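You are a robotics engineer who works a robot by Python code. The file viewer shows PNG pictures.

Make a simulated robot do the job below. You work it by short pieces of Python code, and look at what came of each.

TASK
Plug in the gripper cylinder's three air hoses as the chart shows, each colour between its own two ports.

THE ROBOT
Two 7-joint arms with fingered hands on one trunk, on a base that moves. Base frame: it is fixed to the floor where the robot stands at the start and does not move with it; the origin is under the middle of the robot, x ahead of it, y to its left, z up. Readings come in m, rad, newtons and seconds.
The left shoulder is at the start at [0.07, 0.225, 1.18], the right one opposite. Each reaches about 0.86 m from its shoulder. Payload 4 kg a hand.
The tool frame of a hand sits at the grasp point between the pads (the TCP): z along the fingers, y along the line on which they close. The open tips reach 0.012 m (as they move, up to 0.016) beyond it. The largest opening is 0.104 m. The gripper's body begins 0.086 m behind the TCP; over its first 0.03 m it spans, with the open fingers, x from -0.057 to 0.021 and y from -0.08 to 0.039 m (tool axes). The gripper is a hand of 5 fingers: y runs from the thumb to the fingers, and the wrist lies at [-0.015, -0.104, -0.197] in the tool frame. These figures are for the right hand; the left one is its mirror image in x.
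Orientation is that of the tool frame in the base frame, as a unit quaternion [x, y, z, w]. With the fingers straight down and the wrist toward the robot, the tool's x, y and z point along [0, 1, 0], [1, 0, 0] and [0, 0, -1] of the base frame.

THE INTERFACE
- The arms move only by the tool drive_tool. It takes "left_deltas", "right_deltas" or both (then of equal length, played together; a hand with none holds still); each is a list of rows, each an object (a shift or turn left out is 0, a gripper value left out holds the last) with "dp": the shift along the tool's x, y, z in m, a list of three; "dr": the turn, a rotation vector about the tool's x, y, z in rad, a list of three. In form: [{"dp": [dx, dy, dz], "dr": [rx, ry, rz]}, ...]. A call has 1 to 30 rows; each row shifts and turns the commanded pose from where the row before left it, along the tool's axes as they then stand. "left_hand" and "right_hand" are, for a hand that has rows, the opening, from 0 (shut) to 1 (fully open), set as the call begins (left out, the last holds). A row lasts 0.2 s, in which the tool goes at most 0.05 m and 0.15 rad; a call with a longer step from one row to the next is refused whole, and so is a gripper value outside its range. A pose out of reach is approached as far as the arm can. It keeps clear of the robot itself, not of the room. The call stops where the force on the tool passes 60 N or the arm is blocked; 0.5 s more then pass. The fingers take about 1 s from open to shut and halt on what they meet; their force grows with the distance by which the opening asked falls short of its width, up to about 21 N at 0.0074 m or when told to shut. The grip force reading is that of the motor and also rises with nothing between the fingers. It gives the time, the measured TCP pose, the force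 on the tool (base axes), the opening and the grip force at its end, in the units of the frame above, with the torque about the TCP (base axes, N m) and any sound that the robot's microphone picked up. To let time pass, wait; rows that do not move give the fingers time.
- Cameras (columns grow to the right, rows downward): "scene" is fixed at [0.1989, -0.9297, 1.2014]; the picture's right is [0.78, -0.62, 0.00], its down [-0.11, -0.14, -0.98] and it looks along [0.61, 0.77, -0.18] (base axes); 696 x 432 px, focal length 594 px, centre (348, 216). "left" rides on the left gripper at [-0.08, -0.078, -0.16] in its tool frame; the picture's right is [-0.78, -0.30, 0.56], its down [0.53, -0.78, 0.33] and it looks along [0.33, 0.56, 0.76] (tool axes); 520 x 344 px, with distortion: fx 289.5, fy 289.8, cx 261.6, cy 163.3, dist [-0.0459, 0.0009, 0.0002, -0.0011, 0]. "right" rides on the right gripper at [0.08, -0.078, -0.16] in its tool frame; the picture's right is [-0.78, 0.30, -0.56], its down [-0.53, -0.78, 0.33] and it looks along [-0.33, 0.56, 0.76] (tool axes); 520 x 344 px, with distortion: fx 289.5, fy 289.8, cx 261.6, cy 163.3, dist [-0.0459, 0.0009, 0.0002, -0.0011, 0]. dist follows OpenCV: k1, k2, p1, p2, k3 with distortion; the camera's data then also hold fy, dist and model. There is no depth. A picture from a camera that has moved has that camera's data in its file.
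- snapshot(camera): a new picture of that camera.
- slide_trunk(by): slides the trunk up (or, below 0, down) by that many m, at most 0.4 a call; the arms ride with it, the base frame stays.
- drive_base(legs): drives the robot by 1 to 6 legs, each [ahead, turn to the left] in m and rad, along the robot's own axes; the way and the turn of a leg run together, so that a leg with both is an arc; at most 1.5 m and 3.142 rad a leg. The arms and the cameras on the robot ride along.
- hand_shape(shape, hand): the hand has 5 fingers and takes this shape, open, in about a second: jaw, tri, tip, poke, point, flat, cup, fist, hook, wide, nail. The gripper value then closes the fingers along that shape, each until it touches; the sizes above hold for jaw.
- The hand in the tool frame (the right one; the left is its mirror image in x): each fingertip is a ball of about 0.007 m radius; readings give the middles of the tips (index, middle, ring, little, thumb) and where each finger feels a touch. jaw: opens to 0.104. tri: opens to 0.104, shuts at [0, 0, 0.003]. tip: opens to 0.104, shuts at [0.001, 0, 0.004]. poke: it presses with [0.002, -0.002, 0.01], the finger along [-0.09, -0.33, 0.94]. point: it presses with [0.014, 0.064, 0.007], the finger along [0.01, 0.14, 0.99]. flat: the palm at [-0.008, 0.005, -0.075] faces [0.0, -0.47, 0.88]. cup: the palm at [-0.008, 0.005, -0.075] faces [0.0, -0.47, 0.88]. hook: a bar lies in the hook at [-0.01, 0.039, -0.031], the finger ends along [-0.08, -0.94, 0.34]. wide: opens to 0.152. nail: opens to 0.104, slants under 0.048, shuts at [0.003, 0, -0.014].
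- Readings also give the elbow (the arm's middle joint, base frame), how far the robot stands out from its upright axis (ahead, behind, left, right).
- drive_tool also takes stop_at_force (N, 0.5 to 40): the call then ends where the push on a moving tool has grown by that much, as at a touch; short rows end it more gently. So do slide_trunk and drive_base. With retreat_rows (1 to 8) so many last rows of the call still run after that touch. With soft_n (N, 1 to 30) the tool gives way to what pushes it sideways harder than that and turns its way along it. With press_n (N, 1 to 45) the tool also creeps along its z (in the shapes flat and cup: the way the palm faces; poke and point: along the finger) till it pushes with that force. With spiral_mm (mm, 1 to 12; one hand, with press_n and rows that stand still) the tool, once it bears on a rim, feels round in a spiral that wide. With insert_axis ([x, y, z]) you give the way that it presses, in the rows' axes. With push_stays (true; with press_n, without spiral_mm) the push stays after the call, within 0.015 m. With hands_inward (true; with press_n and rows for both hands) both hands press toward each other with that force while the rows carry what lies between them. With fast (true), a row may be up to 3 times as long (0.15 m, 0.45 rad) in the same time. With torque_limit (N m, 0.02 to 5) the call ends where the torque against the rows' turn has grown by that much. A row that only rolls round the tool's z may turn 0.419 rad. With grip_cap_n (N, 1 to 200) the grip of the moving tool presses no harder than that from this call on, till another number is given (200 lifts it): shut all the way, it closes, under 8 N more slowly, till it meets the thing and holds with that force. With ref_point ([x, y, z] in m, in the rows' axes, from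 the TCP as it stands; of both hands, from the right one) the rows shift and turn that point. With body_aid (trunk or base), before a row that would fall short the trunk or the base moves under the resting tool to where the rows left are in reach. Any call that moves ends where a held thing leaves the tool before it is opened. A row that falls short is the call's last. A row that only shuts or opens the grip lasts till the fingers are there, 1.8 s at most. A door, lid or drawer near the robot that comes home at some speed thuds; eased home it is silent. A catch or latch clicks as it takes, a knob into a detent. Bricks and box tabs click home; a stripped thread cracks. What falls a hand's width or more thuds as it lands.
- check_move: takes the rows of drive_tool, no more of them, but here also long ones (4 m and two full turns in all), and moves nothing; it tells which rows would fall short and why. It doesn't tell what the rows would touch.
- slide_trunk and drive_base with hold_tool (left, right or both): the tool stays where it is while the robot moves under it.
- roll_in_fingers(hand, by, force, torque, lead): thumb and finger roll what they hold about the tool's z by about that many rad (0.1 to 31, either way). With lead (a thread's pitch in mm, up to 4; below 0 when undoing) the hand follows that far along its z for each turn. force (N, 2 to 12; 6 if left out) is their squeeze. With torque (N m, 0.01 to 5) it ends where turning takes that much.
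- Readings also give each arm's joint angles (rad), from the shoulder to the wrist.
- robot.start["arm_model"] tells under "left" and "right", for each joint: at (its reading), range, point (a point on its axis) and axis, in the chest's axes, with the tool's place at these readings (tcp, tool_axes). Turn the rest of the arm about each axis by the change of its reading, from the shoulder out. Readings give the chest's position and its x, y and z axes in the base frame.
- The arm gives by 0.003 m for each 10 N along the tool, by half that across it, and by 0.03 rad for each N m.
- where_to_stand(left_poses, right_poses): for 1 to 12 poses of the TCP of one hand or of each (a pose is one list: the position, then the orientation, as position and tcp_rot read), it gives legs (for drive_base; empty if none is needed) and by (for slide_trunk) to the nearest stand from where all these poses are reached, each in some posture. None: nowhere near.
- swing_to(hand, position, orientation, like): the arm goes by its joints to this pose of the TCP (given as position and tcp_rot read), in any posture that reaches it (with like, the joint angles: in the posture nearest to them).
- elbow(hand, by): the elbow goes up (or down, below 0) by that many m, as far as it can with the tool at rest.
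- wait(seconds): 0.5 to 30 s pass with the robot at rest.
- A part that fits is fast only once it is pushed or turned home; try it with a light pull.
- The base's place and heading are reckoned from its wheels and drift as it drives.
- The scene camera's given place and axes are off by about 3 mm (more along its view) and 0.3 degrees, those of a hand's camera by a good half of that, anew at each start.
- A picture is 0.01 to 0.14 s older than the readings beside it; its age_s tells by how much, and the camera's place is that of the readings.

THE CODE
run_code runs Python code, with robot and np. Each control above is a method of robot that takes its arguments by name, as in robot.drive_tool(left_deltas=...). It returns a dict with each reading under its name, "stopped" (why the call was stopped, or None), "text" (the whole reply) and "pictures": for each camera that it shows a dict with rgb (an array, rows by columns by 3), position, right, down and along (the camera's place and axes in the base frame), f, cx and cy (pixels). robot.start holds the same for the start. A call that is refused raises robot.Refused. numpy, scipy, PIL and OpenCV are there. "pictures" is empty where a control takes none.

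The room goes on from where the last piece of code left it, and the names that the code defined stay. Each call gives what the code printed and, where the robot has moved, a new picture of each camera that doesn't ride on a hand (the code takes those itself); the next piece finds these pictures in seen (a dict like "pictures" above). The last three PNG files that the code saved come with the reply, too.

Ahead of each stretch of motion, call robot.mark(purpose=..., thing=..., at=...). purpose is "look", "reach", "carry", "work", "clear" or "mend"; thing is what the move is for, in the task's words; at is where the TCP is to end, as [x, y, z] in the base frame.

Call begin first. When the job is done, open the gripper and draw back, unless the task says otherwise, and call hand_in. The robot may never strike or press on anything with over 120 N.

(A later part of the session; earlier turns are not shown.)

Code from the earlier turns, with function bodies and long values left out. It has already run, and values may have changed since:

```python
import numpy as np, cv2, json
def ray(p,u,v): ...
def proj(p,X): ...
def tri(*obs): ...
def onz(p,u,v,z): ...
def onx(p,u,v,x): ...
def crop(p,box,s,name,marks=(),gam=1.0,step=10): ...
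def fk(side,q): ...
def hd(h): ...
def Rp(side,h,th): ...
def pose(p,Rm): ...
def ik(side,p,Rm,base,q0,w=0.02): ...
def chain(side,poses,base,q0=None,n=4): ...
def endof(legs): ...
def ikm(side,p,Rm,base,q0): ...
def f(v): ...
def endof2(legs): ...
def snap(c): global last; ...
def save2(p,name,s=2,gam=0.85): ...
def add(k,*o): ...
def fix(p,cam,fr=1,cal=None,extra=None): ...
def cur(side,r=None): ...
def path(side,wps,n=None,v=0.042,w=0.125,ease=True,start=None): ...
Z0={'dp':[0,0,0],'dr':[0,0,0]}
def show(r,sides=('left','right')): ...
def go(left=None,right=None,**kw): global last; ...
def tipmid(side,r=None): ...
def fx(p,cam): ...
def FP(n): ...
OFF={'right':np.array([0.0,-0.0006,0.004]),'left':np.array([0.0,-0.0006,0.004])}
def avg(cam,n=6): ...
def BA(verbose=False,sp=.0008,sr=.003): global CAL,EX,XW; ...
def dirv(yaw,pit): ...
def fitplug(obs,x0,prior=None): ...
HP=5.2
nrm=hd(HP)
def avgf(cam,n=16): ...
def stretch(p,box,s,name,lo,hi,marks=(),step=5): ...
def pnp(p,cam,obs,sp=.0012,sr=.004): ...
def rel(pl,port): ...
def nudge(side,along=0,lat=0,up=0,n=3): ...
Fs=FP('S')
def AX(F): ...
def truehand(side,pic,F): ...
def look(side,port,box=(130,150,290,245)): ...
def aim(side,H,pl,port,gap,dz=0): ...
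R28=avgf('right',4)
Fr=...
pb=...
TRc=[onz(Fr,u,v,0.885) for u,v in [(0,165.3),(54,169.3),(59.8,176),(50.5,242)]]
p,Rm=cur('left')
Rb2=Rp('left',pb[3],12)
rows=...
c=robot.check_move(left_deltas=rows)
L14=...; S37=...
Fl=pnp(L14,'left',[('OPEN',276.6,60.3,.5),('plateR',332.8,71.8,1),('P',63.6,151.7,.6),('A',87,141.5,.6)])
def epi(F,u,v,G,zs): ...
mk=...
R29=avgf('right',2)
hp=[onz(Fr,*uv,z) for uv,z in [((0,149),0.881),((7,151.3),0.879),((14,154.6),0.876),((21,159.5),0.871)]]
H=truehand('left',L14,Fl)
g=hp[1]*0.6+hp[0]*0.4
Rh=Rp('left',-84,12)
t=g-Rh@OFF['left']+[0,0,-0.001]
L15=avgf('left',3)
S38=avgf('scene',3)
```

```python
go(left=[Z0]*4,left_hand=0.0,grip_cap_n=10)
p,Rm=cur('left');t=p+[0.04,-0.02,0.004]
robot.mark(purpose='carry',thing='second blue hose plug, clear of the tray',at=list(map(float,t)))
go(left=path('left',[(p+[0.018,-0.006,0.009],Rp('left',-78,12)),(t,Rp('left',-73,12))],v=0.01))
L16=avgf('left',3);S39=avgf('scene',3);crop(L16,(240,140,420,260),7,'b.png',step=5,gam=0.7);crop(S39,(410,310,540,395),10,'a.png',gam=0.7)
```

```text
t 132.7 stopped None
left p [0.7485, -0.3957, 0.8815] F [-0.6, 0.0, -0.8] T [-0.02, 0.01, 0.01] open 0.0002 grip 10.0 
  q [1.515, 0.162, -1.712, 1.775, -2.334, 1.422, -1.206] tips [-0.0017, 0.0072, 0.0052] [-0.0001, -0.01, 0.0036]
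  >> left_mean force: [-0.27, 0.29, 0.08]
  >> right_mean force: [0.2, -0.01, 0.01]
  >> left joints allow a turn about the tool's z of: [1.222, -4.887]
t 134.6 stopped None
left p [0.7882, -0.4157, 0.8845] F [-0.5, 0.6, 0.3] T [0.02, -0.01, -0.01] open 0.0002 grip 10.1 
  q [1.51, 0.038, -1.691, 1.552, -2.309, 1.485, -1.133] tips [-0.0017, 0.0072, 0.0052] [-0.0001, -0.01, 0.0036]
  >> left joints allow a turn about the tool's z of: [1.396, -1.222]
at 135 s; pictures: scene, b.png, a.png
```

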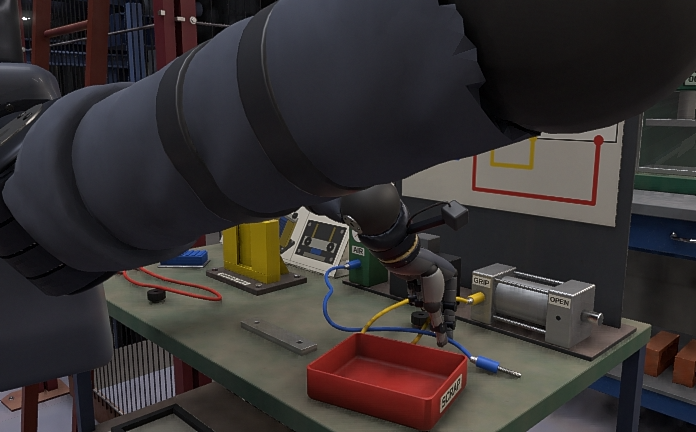

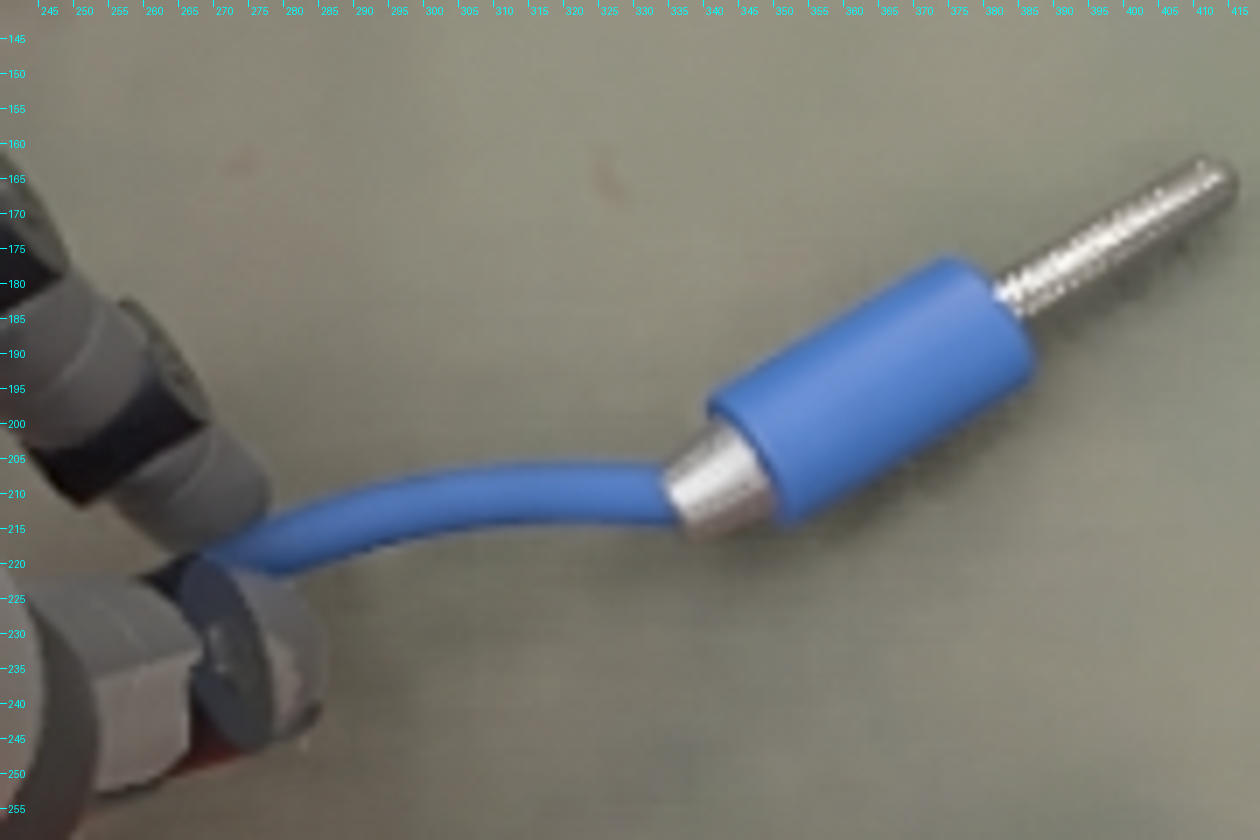

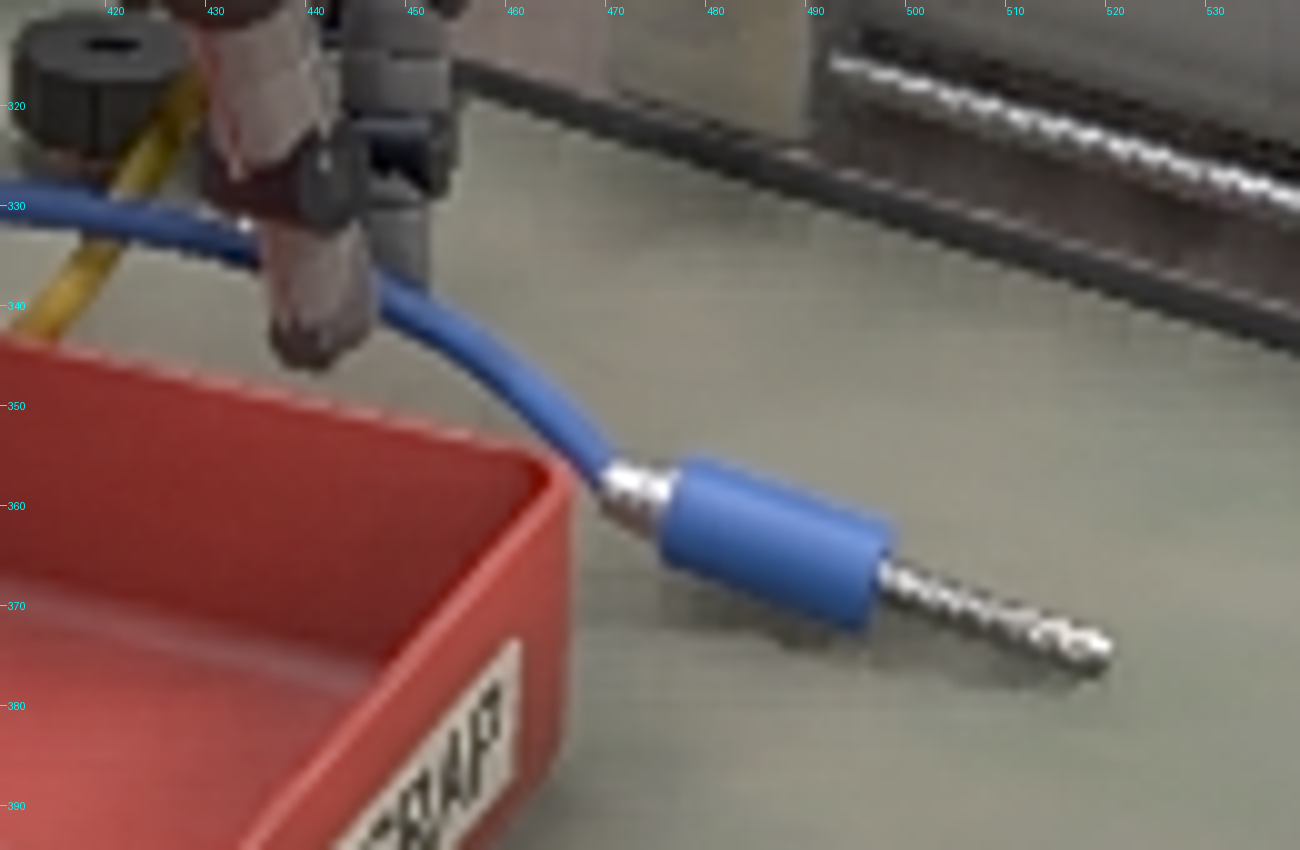

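```python
go(left=[Z0],left_hand=0.27)
L17=avgf('left',3);S40=avgf('scene',4);crop(L17,(300,140,440,240),9,'b.png',step=5,gam=0.7);crop(S40,(455,340,535,395),15,'a.png',gam=0.7,step=5)
F=fx(L17,'left');mk=[proj(F,XW[k]) for k in ('OPEN','plateR','A','P')];print(np.array(mk));crop(L17,(0,0,520,172),3,'c.png',marks=mk,step=20,gam=0.7)
```

```text
t 135.8 stopped None
left p [0.7884, -0.4158, 0.8844] F [0.1, -1.2, 0.4] T [-0.04, -0.01, 0.01] open 0.0291 grip 0.0 
  q [1.51, 0.038, -1.691, 1.552, -2.309, 1.484, -1.133] tips [0.0001, 0.0227, 0.0049] [-0.0005, -0.0218, 0.0032]
  >> left_mean force: [-0.21, 0.08, 0.12]
  >> right_mean force: [-0.04, 0.15, -0.08]
  >> left joints allow a turn about the tool's z of: [1.396, -1.222]
[[352.7355  18.1294]
 [416.0992  37.8659]
 [ 97.3554 124.6192]
 [ 68.1098 137.3656]]
at 136 s; pictures: scene, b.png, a.png, c.png
```

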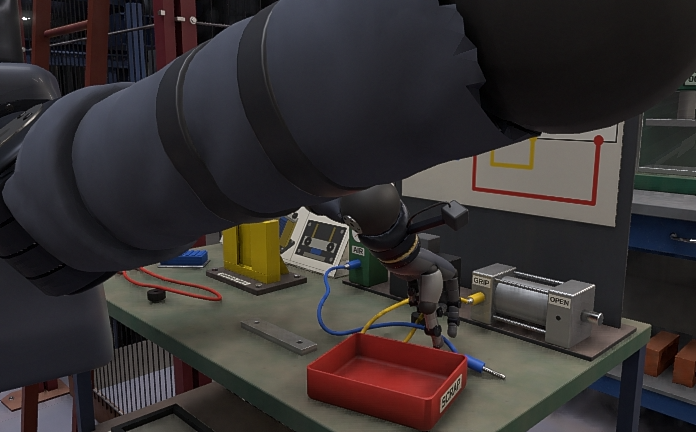

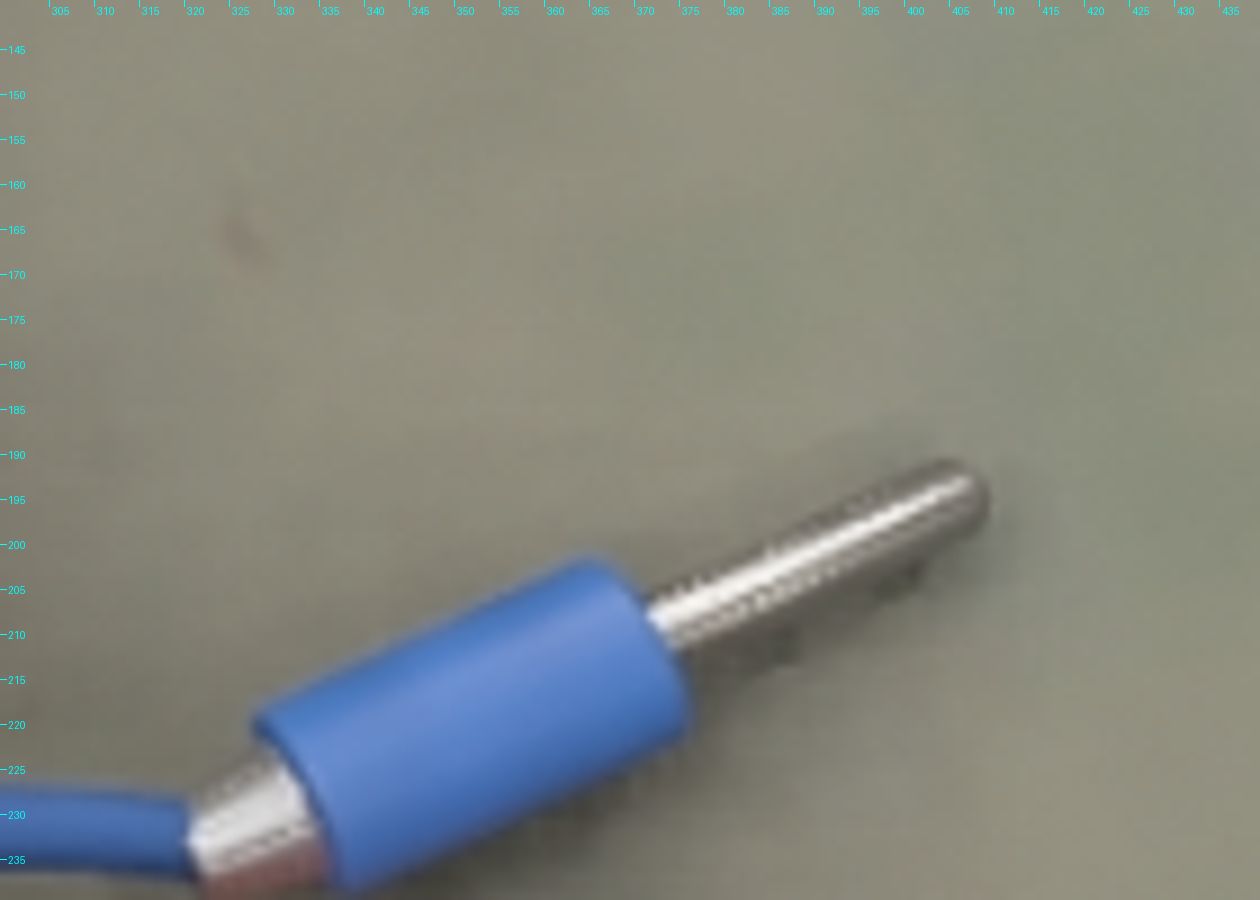

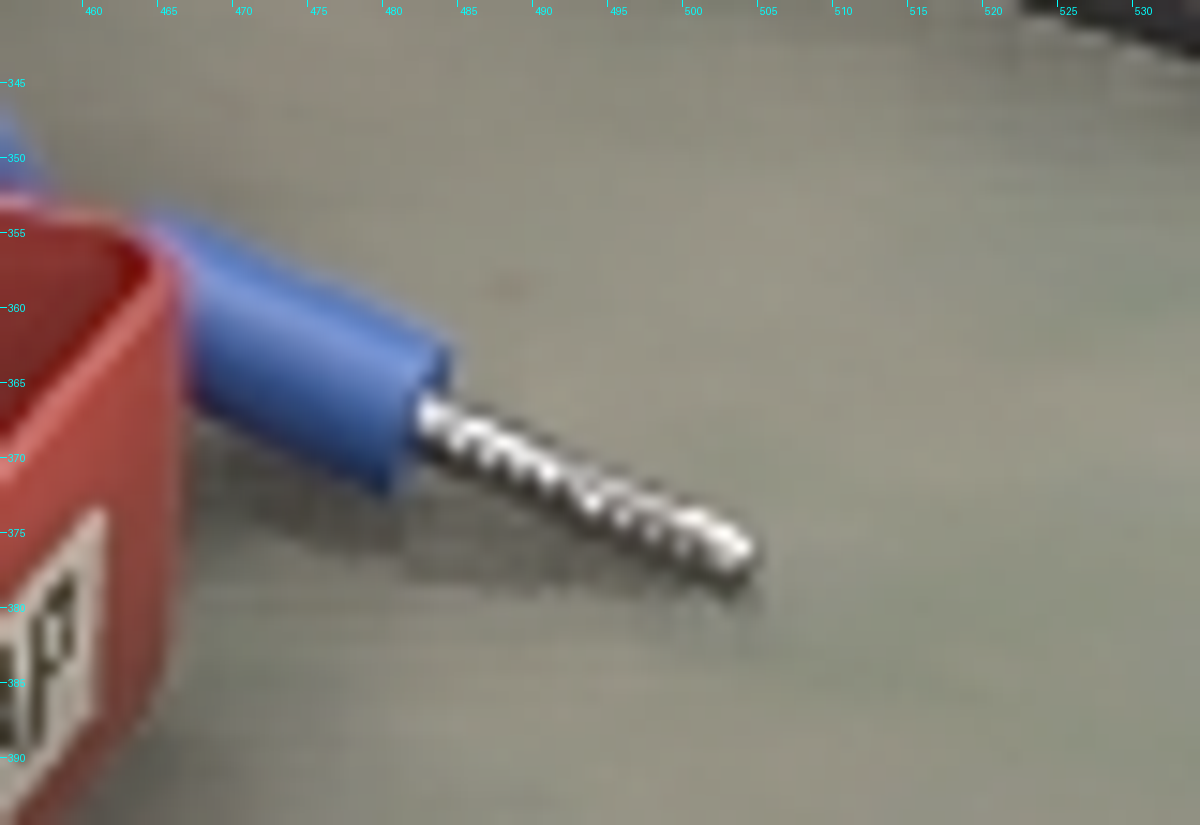

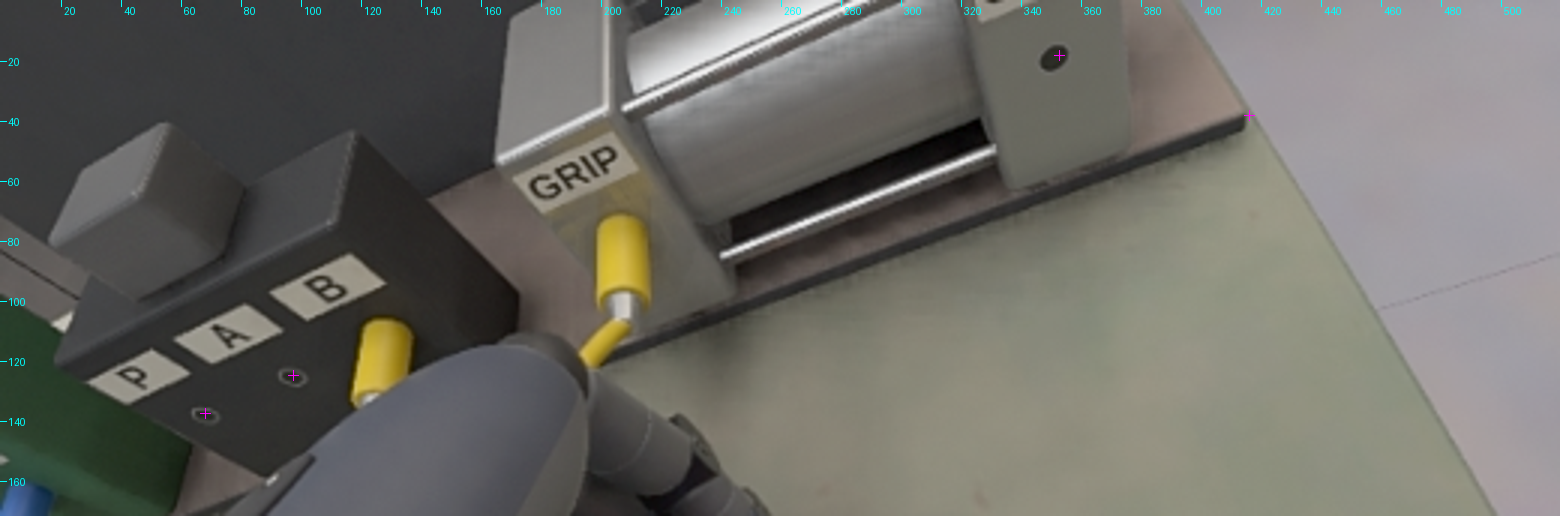

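```python
Fl=pnp(L17,'left',[('OPEN',351,18.8,.5),('plateR',414.3,38.5,1),('P',67.8,137.8,.6),('A',97,125,.6)])
pb=fitplug([(Fl,0,409.3,193.3,.5,.3),(Fl,.03,370.3,210.5,1,.3),(Fl,.058,333.3,228.8,1,.4),(Fs,0,505,377.5,.7,.4),(Fs,.03,482,367.5,1,.4),(Fs,.05,467.5,361,2,.5)],[0.79,-0.5,0.857,-70,-8])
H=truehand('left',L17,Fl);g=pb[:3]-0.0485*dirv(*pb[3:]);print(g)
Rb2=Rp('left',pb[3],13);t=g-Rb2@OFF['left']+0.002*Rb2[:,1]+[0,0,-0.0005];t[2]=max(t[2],0.8635);print(t)
robot.mark(purpose='reach',thing='second blue hose plug',at=list(map(float,t)))
go(left=path('left',[((H[0]+t)/2+[0,0,0.004],Rb2),(t,Rb2)],v=0.012,start=H))
L18=avgf('left',3);S41=avgf('scene',4);crop(L18,(215,160,365,260),8,'b.png',step=5,gam=0.7);crop(S41,(445,335,535,395),13,'a.png',gam=0.7,step=5)
```

```text
pnp [ 0.0006  0.     -0.0009  0.0007  0.0008  0.001 ] res [ 0.3  0.   0.1 -0.1 -0.1 -0.  -0.2  0.1]
tip [ 0.7995 -0.5072  0.8529] yaw -69.0 pitch -12.6 res [ 0.3  1.1 -0.3 -2.  -0.5  1.3 -0.2 -0.3  0.6  0.2  0.4  0.1]
[ 0.7825 -0.463   0.8635]
[ 0.7844 -0.4605  0.8657]
t 137.5 stopped None
left p [0.7843, -0.4599, 0.8652] F [-0.5, 0.3, 0.2] T [0.02, 0.02, -0.01] open 0.0291 grip 0.0 
  q [1.41, -0.113, -1.651, 1.372, -2.389, 1.532, -1.114] tips [0.0001, 0.0227, 0.0049] [-0.0005, -0.0218, 0.0032]
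  >> left joints allow a turn about the tool's z of: [1.396, -0.698]
at 138 s; pictures: scene, b.png, a.png
```

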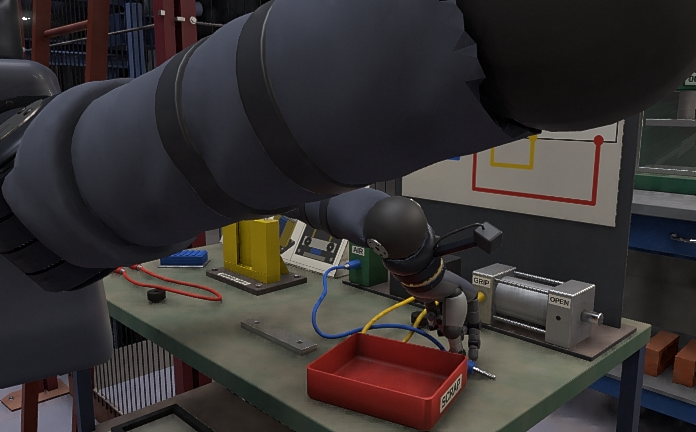

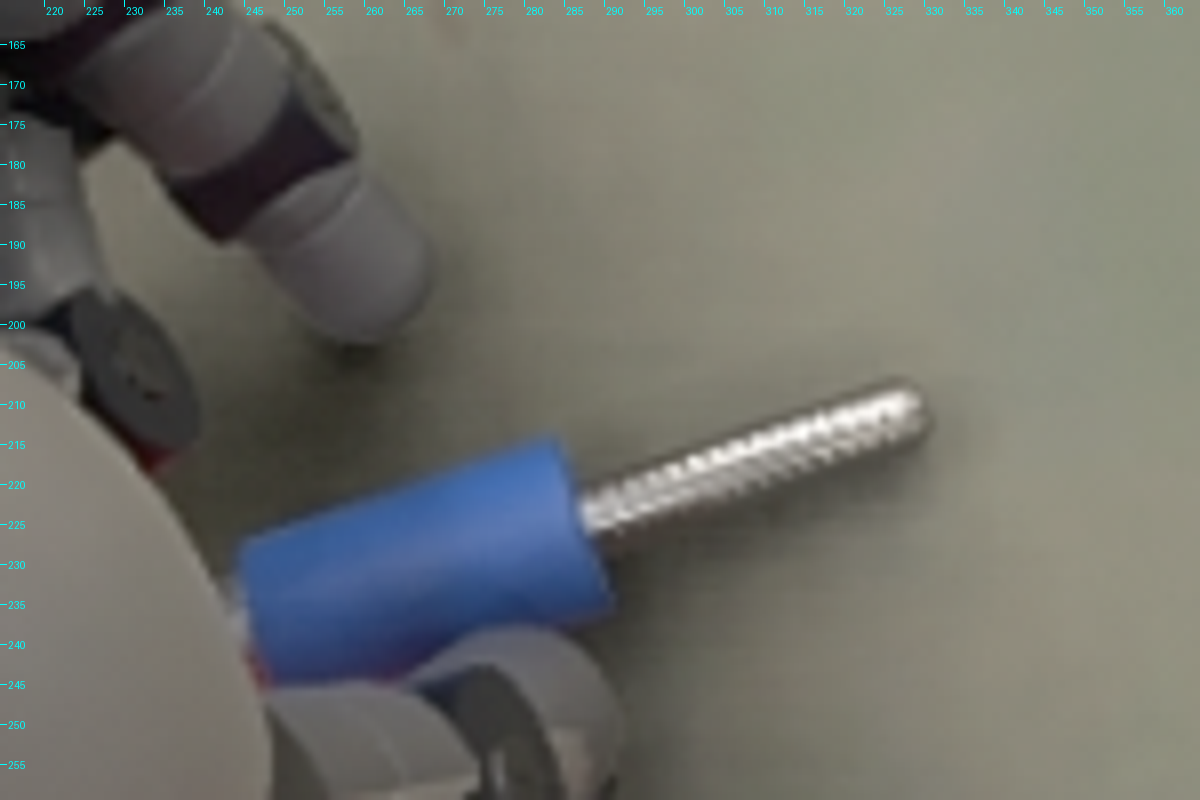

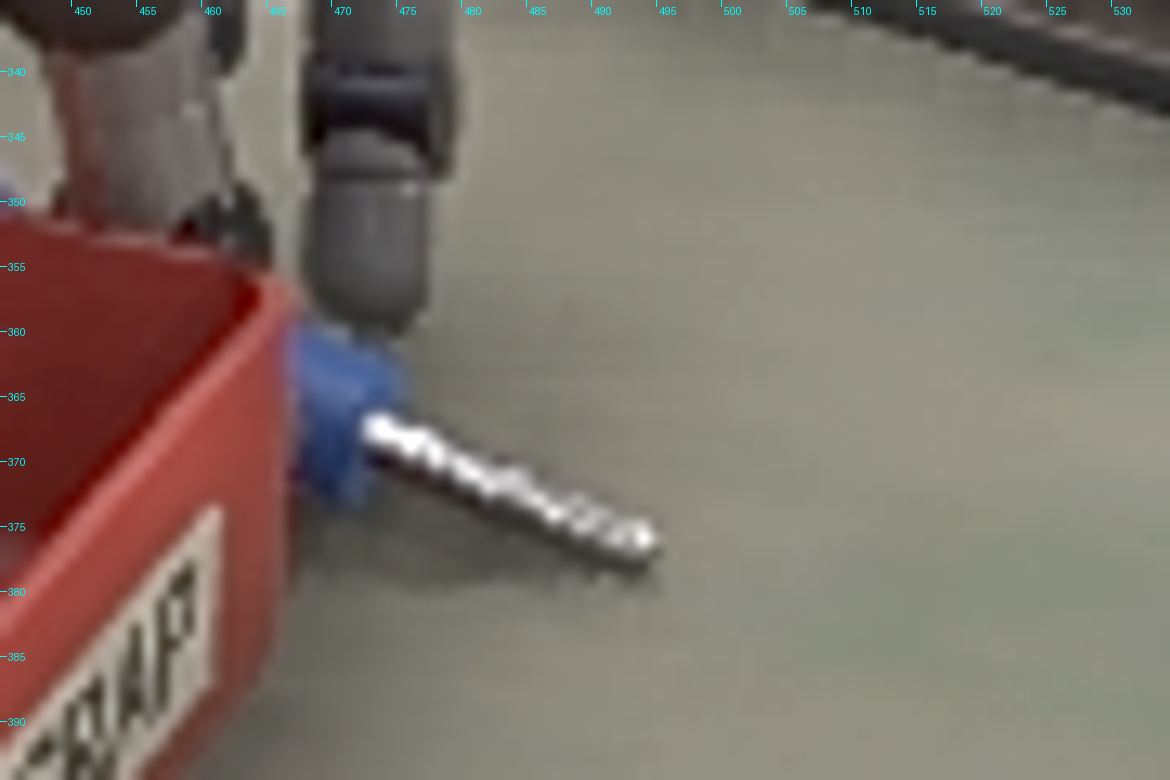

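```python
Fl=fix(L18,'left',extra=np.array([0.0003,0,-0.0005,0.0004,0.0004,0.0005]))
pb=fitplug([(Fl,0,330.8,209.7,.5,.3),(Fl,.03,287,224.7,.7,.3),(Fl,.058,246,238,1.5,.8),(Fs,0,495,377.3,.7,.4),(Fs,.03,472.3,367.8,1,.4)],pb)
H=truehand('left',L18,Fl);g=pb[:3]-0.0485*dirv(*pb[3:]);print(g,H[0],H[1].T@(g-H[0]))
```

```text
tip [ 0.7894 -0.5     0.8536] yaw -72.0 pitch -9.4 res [-0.8 -0.2  0.2  0.2  0.7 -0.5  0.4  0.2  1.1  0.3]
[ 0.7746 -0.4545  0.8615] [ 0.7842 -0.4604  0.8655] [ 0.0096 -0.0068  0.0019]
at 138 s; pictures: none, as the robot has not moved
```

```python
go(left=[{'dp':[0.0053,-0.001,-0.0003],'dr':[0,0,0]}]*2)
go(left=[Z0]*5,left_hand=0.0,grip_cap_n=14)
L19=avgf('left',3);S42=avgf('scene',4);crop(L19,(215,160,365,260),8,'b.png',step=5,gam=0.7);crop(S42,(445,335,535,395),13,'a.png',gam=0.7,step=5)
```

```text
t 138.3 stopped None
left p [0.7795, -0.4507, 0.866] F [0.8, 0.2, 0.5] T [-0.02, 0.04, 0.02] open 0.029 grip 0.1 
  q [1.412, -0.084, -1.655, 1.424, -2.393, 1.546, -1.091] tips [0.0001, 0.0227, 0.0049] [-0.0005, -0.0218, 0.0032]
  >> left_touch: [-, -, -, -, [0.0, -0.0423, -0.0258]]
  >> left joints allow a turn about the tool's z of: [1.396, -0.873]
t 140.6 stopped None
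left p [0.7794, -0.451, 0.8659] F [-0.5, -0.3, 0.1] T [0.0, 0.01, -0.02] open 0.0111 grip 13.9 
  q [1.412, -0.086, -1.655, 1.424, -2.393, 1.546, -1.093] tips [-0.0004, 0.0132, 0.004] [0.0004, -0.0102, 0.0034]
  >> left_mean force: [-0.24, 0.09, 0.28]
  >> left_touch: [[-0.0009, 0.0089, 0.004], -, -, -, [0.0005, -0.0051, 0.0045]]
  >> right_mean force: [-0.05, -0.01, 0.18]
  >> left joints allow a turn about the tool's z of: [1.396, -0.873]
at 141 s; pictures: scene, b.png, a.png
```

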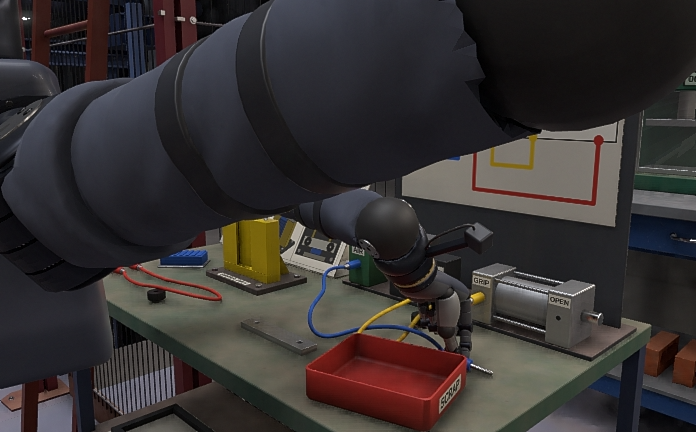

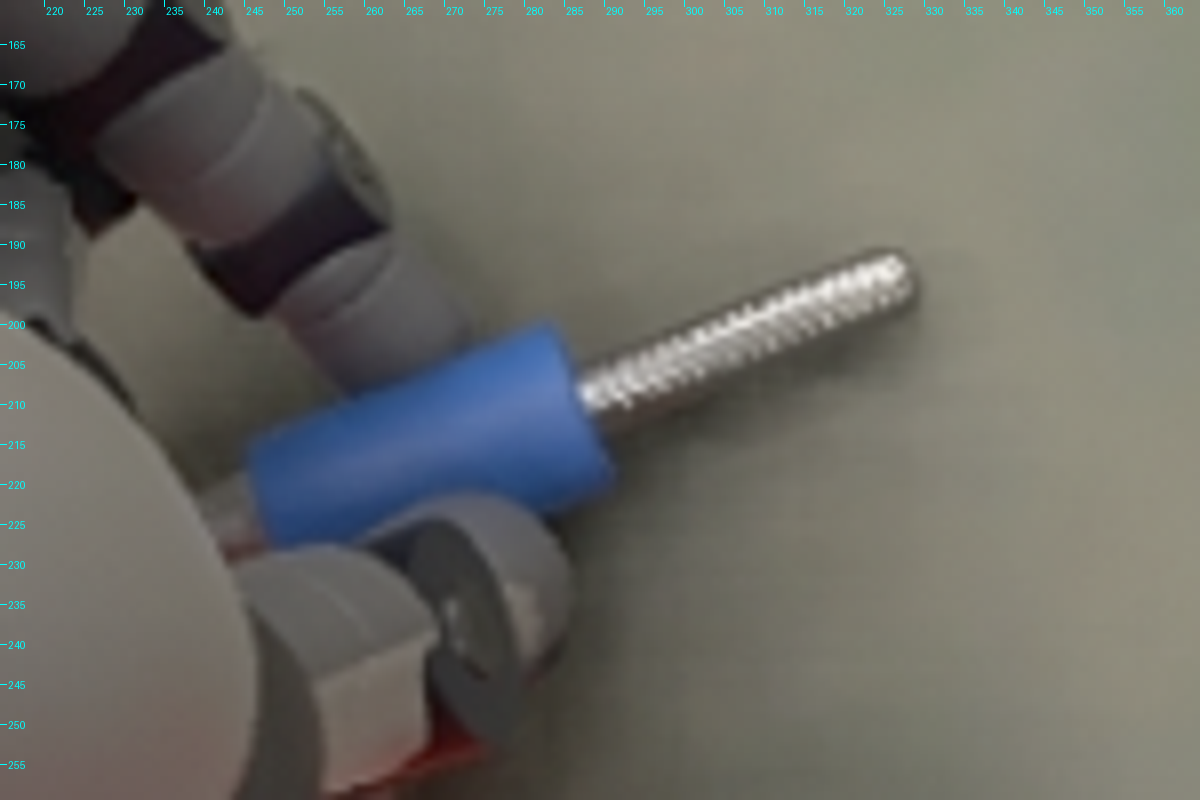

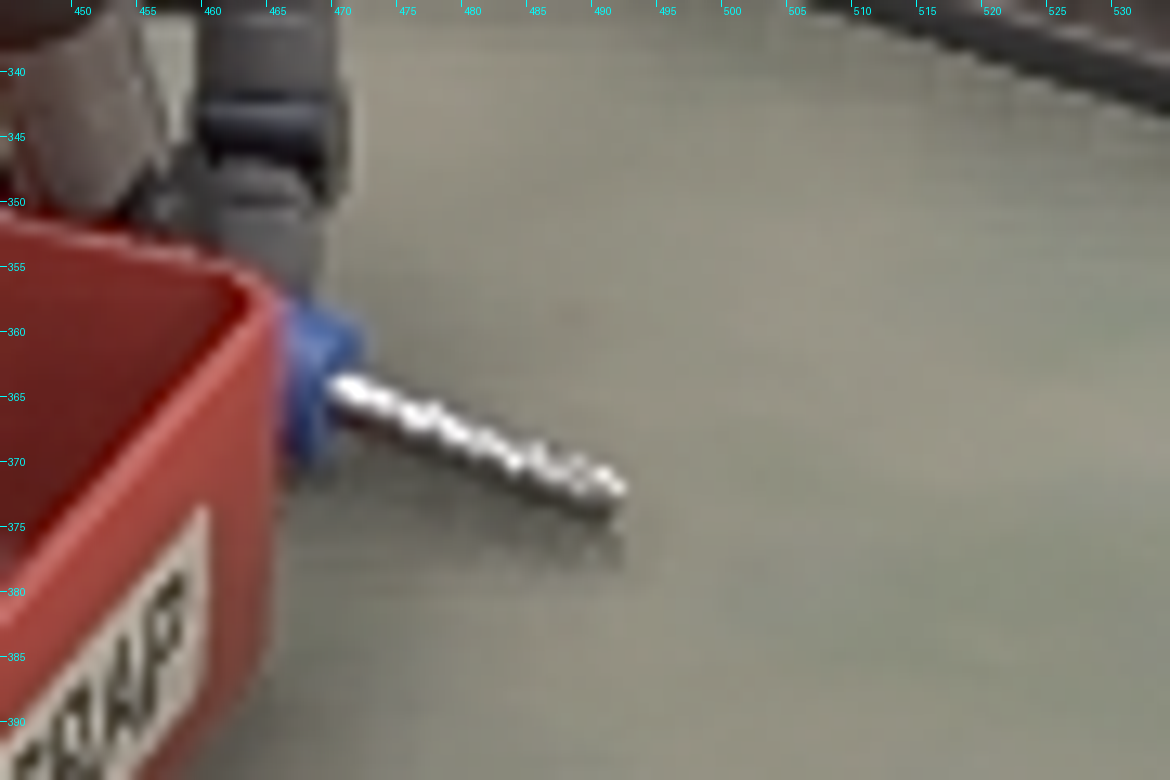

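```python
robot.mark(purpose='carry',thing='second blue hose plug to P',at=list(map(float,XW['P']-nrm*0.045)))
p,Rm=cur('left');Rins=Rp('left',HP+1,21)
pre=XW['P']-nrm*(0.043+0.02)-Rins@np.array([-0.001,0.0015,0.004])
lrows=path('left',[(p+[0.012,0.002,0.035],Rp('left',-66,20)),([0.81,-0.395,0.975],Rp('left',-45,32)),([0.825,-0.31,1.0],Rp('left',-15,38)),([0.835,-0.235,0.965],Rp('left',6,32)),(pre+[0,-0.004,0.02],Rp('left',6,24)),(pre,Rins)],v=0.022,w=0.1)
print(len(lrows));c=robot.check_move(left_deltas=lrows);print(c['text'][:200])
if c['text'].startswith('every'):
    go(left=lrows,grip_cap_n=13)
    L20,S43=look('left','P',(230,150,390,245))
```

```text
21
every row is in reach
left fingertips at the last pose, as now bent (base frame): [[0.837, -0.192, 0.898], [0.807, -0.211, 0.952], [0.79, -0.216, 0.952], [0.777, -0.217, 0.953], [0.838, -0.215, 0.899]
t 145.3 stopped None
left p [0.8357, -0.2045, 0.901] F [0.8, -0.5, -0.8] T [-0.01, -0.02, 0.04] open 0.012 grip 12.7 
  q [1.731, 0.147, -1.981, 1.407, -1.772, 1.806, -0.077] tips [-0.0004, 0.0132, 0.004] [-0.002, -0.0112, 0.0029]
  >> left_touch: [[-0.0006, 0.0087, 0.0036], -, -, -, [-0.0008, -0.0056, 0.0031]]
  >> left joints allow a turn about the tool's z of: [2.793, -3.316]
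{'AIR': array([307.6,  81.7]), 'P': array([362.3, 176.6]), 'A': array([395.5, 235.8]), 'B': array([437.1, 311.7]), 'GRIP': array([554.4, 540.3]), 'OPEN': array([39129.1, 64732.5])}
at 146 s; pictures: scene, a.png, b.png, c.png
```

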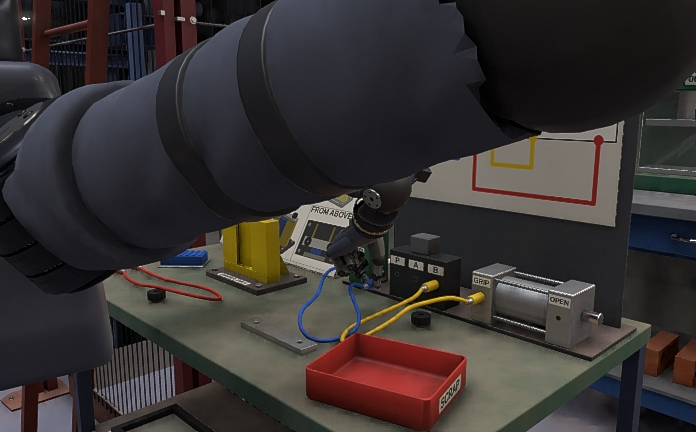

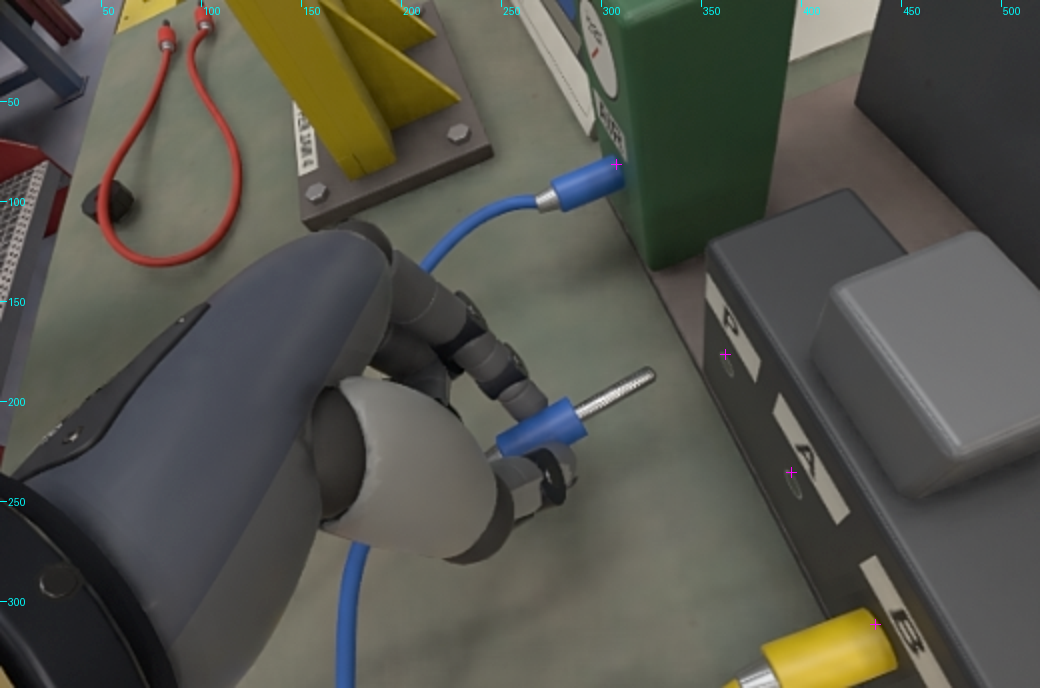

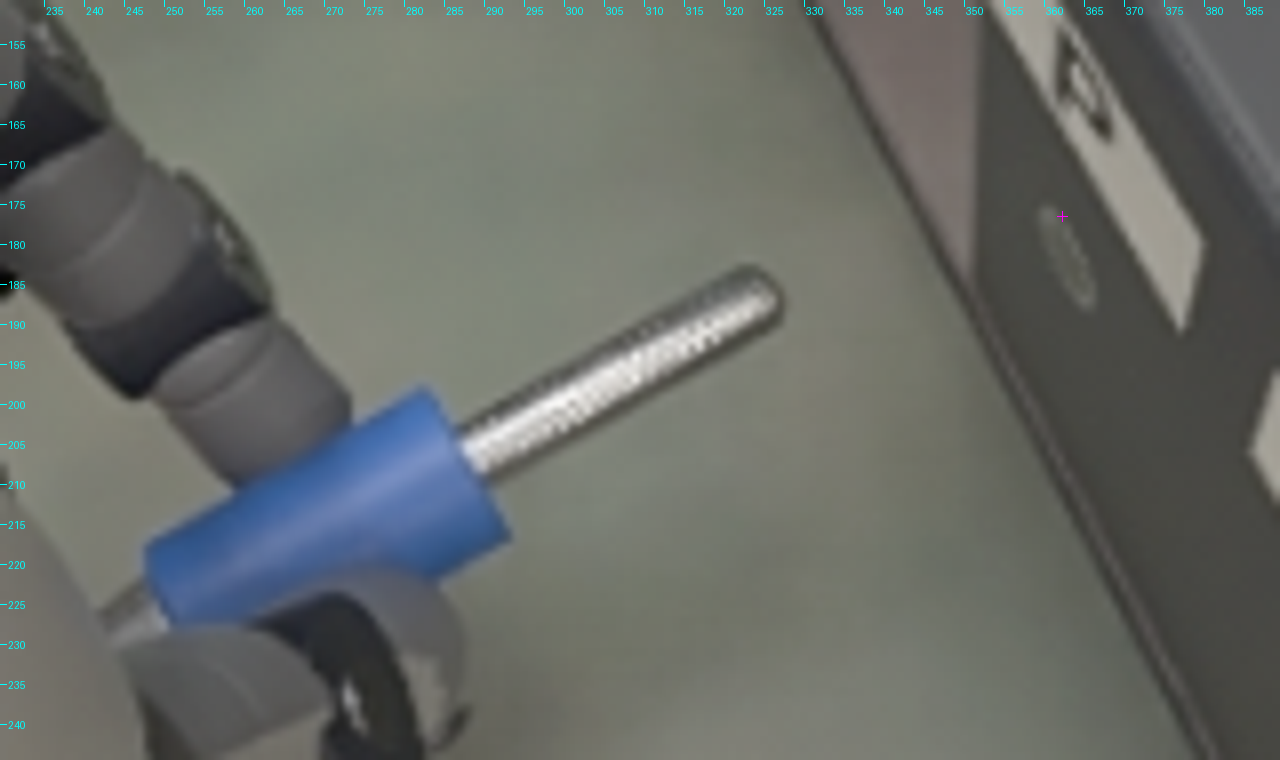

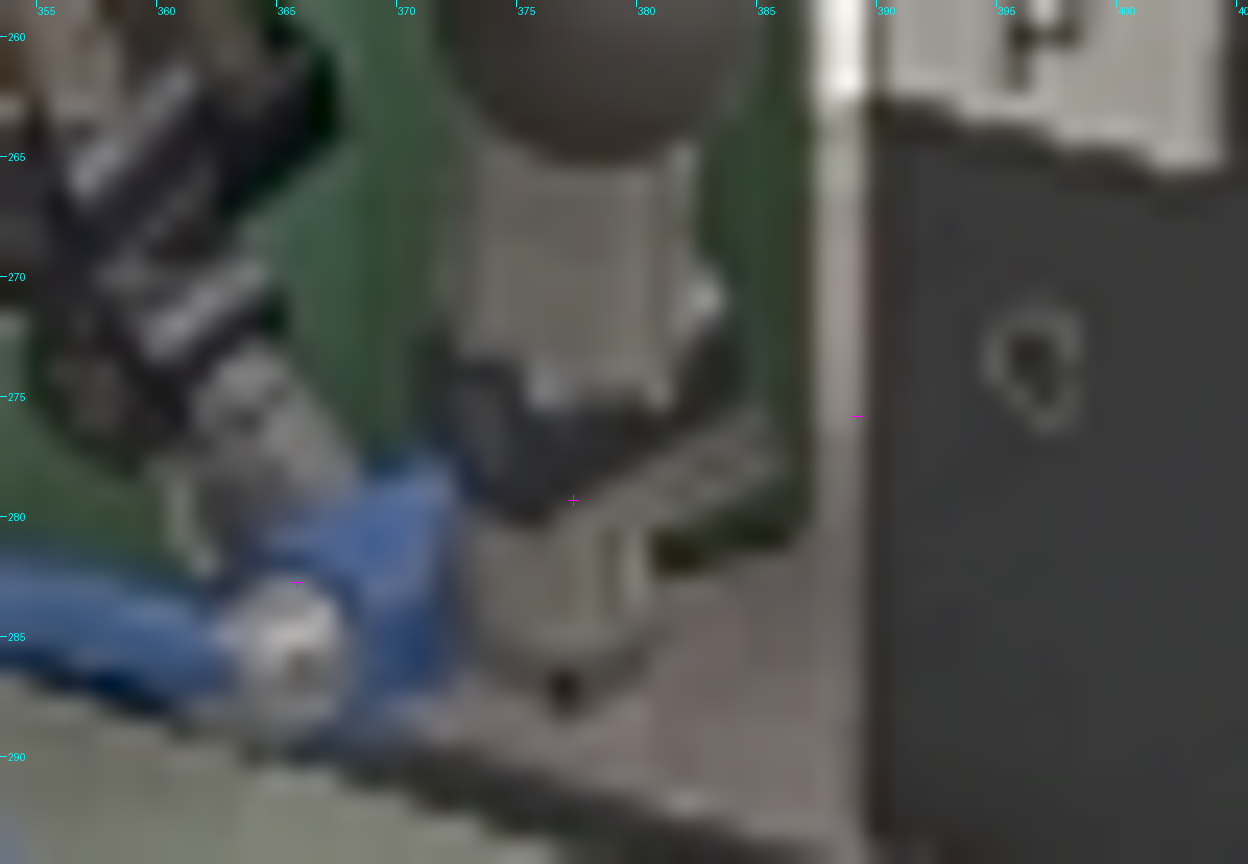

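```python
crop(L20,(380,225,415,260),16,'a.png',gam=0.6,step=5);crop(L20,(215,55,245,80),16,'b.png',step=5)
Fl=pnp(L20,'left',[('P',362.8,181.7,.3),('A',396.3,241.8,.6),('jawbolt',228.7,65.8,.8),('valveFL',352.5,121.5,2)],sp=.002)
pl=fitplug([(Fl,0,327.0,184.5,.5,.3),(Fl,.03,288,207.3,.7,.3),(Fl,.058,250,226,1.5,.8),(Fs,0,386,276.8,.8,.3),(Fs,.058,366.8,284.7,1,.4),(Fs,.067,363,285.9,1,.5)],[0.88,-0.2,0.9,10,3]);rel(pl,'P')
```

```text
pnp [ 0.     -0.003   0.0013  0.0008  0.0003 -0.0006] res [-0.1 -0.4 -0.1  0.2  0.2  0.5  0.9 -0. ]
tip [ 0.88   -0.1911  0.8965] yaw 14.6 pitch -0.5 res [-0.6 -1.   0.9  1.4  0.7 -2.3 -1.3  0.7 -0.8  0.6 -0.2 -0.2]
tip rel: along -21.4 lat 8.7 up -3.7 mm; yaw err 9.4 pitch -0.5
at 146 s; pictures: a.png, b.png
```

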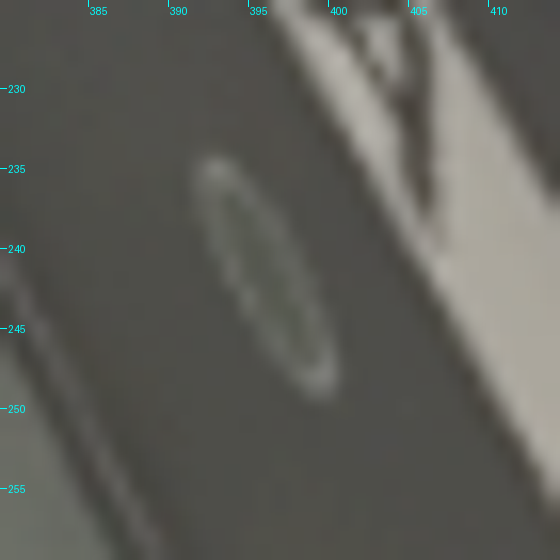

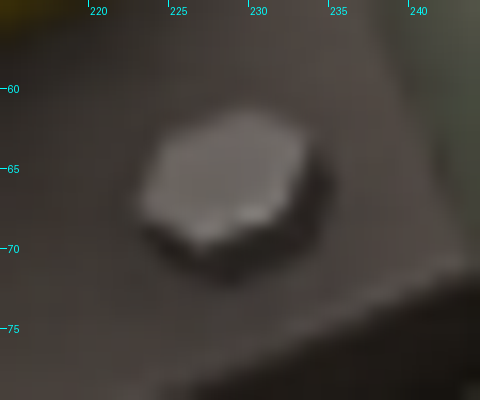

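```python
H=truehand('left',L20,Fl);tp,tR=aim('left',H,pl,'P',0.005)
robot.mark(purpose='work',thing='second blue hose plug into P',at=list(map(float,XW['P']-nrm*0.012)))
go(left=path('left',[(tp,tR)],v=0.007,w=0.06,start=H))
L21,S44=look('left','P',(240,160,370,250))
crop(L21,(200,55,400,265),5,'a.png',gam=0.6)
```

```text
t 147.8 stopped None
left p [0.8515, -0.205, 0.904] F [0.0, 0.3, 0.3] T [0.0, -0.02, 0.06] open 0.0114 grip 12.2 
  q [1.754, 0.18, -2.004, 1.449, -1.854, 1.721, -0.204] tips [-0.0004, 0.0132, 0.004] [-0.0011, -0.0097, 0.0026]
  >> left_touch: [[0.0, 0.0094, 0.0046], -, -, -, [0.0013, -0.0048, 0.0041]]
  >> left joints allow a turn about the tool's z of: [2.618, -3.491]
{'AIR': array([268.5,  95. ]), 'P': array([330.5, 178.9]), 'A': array([367.9, 230.3]), 'B': array([414.8, 295.3]), 'GRIP': array([552.1, 491.3]), 'OPEN': array([4551.8, 5803.6])}
at 149 s; pictures: scene, b.png, c.png, a.png
```

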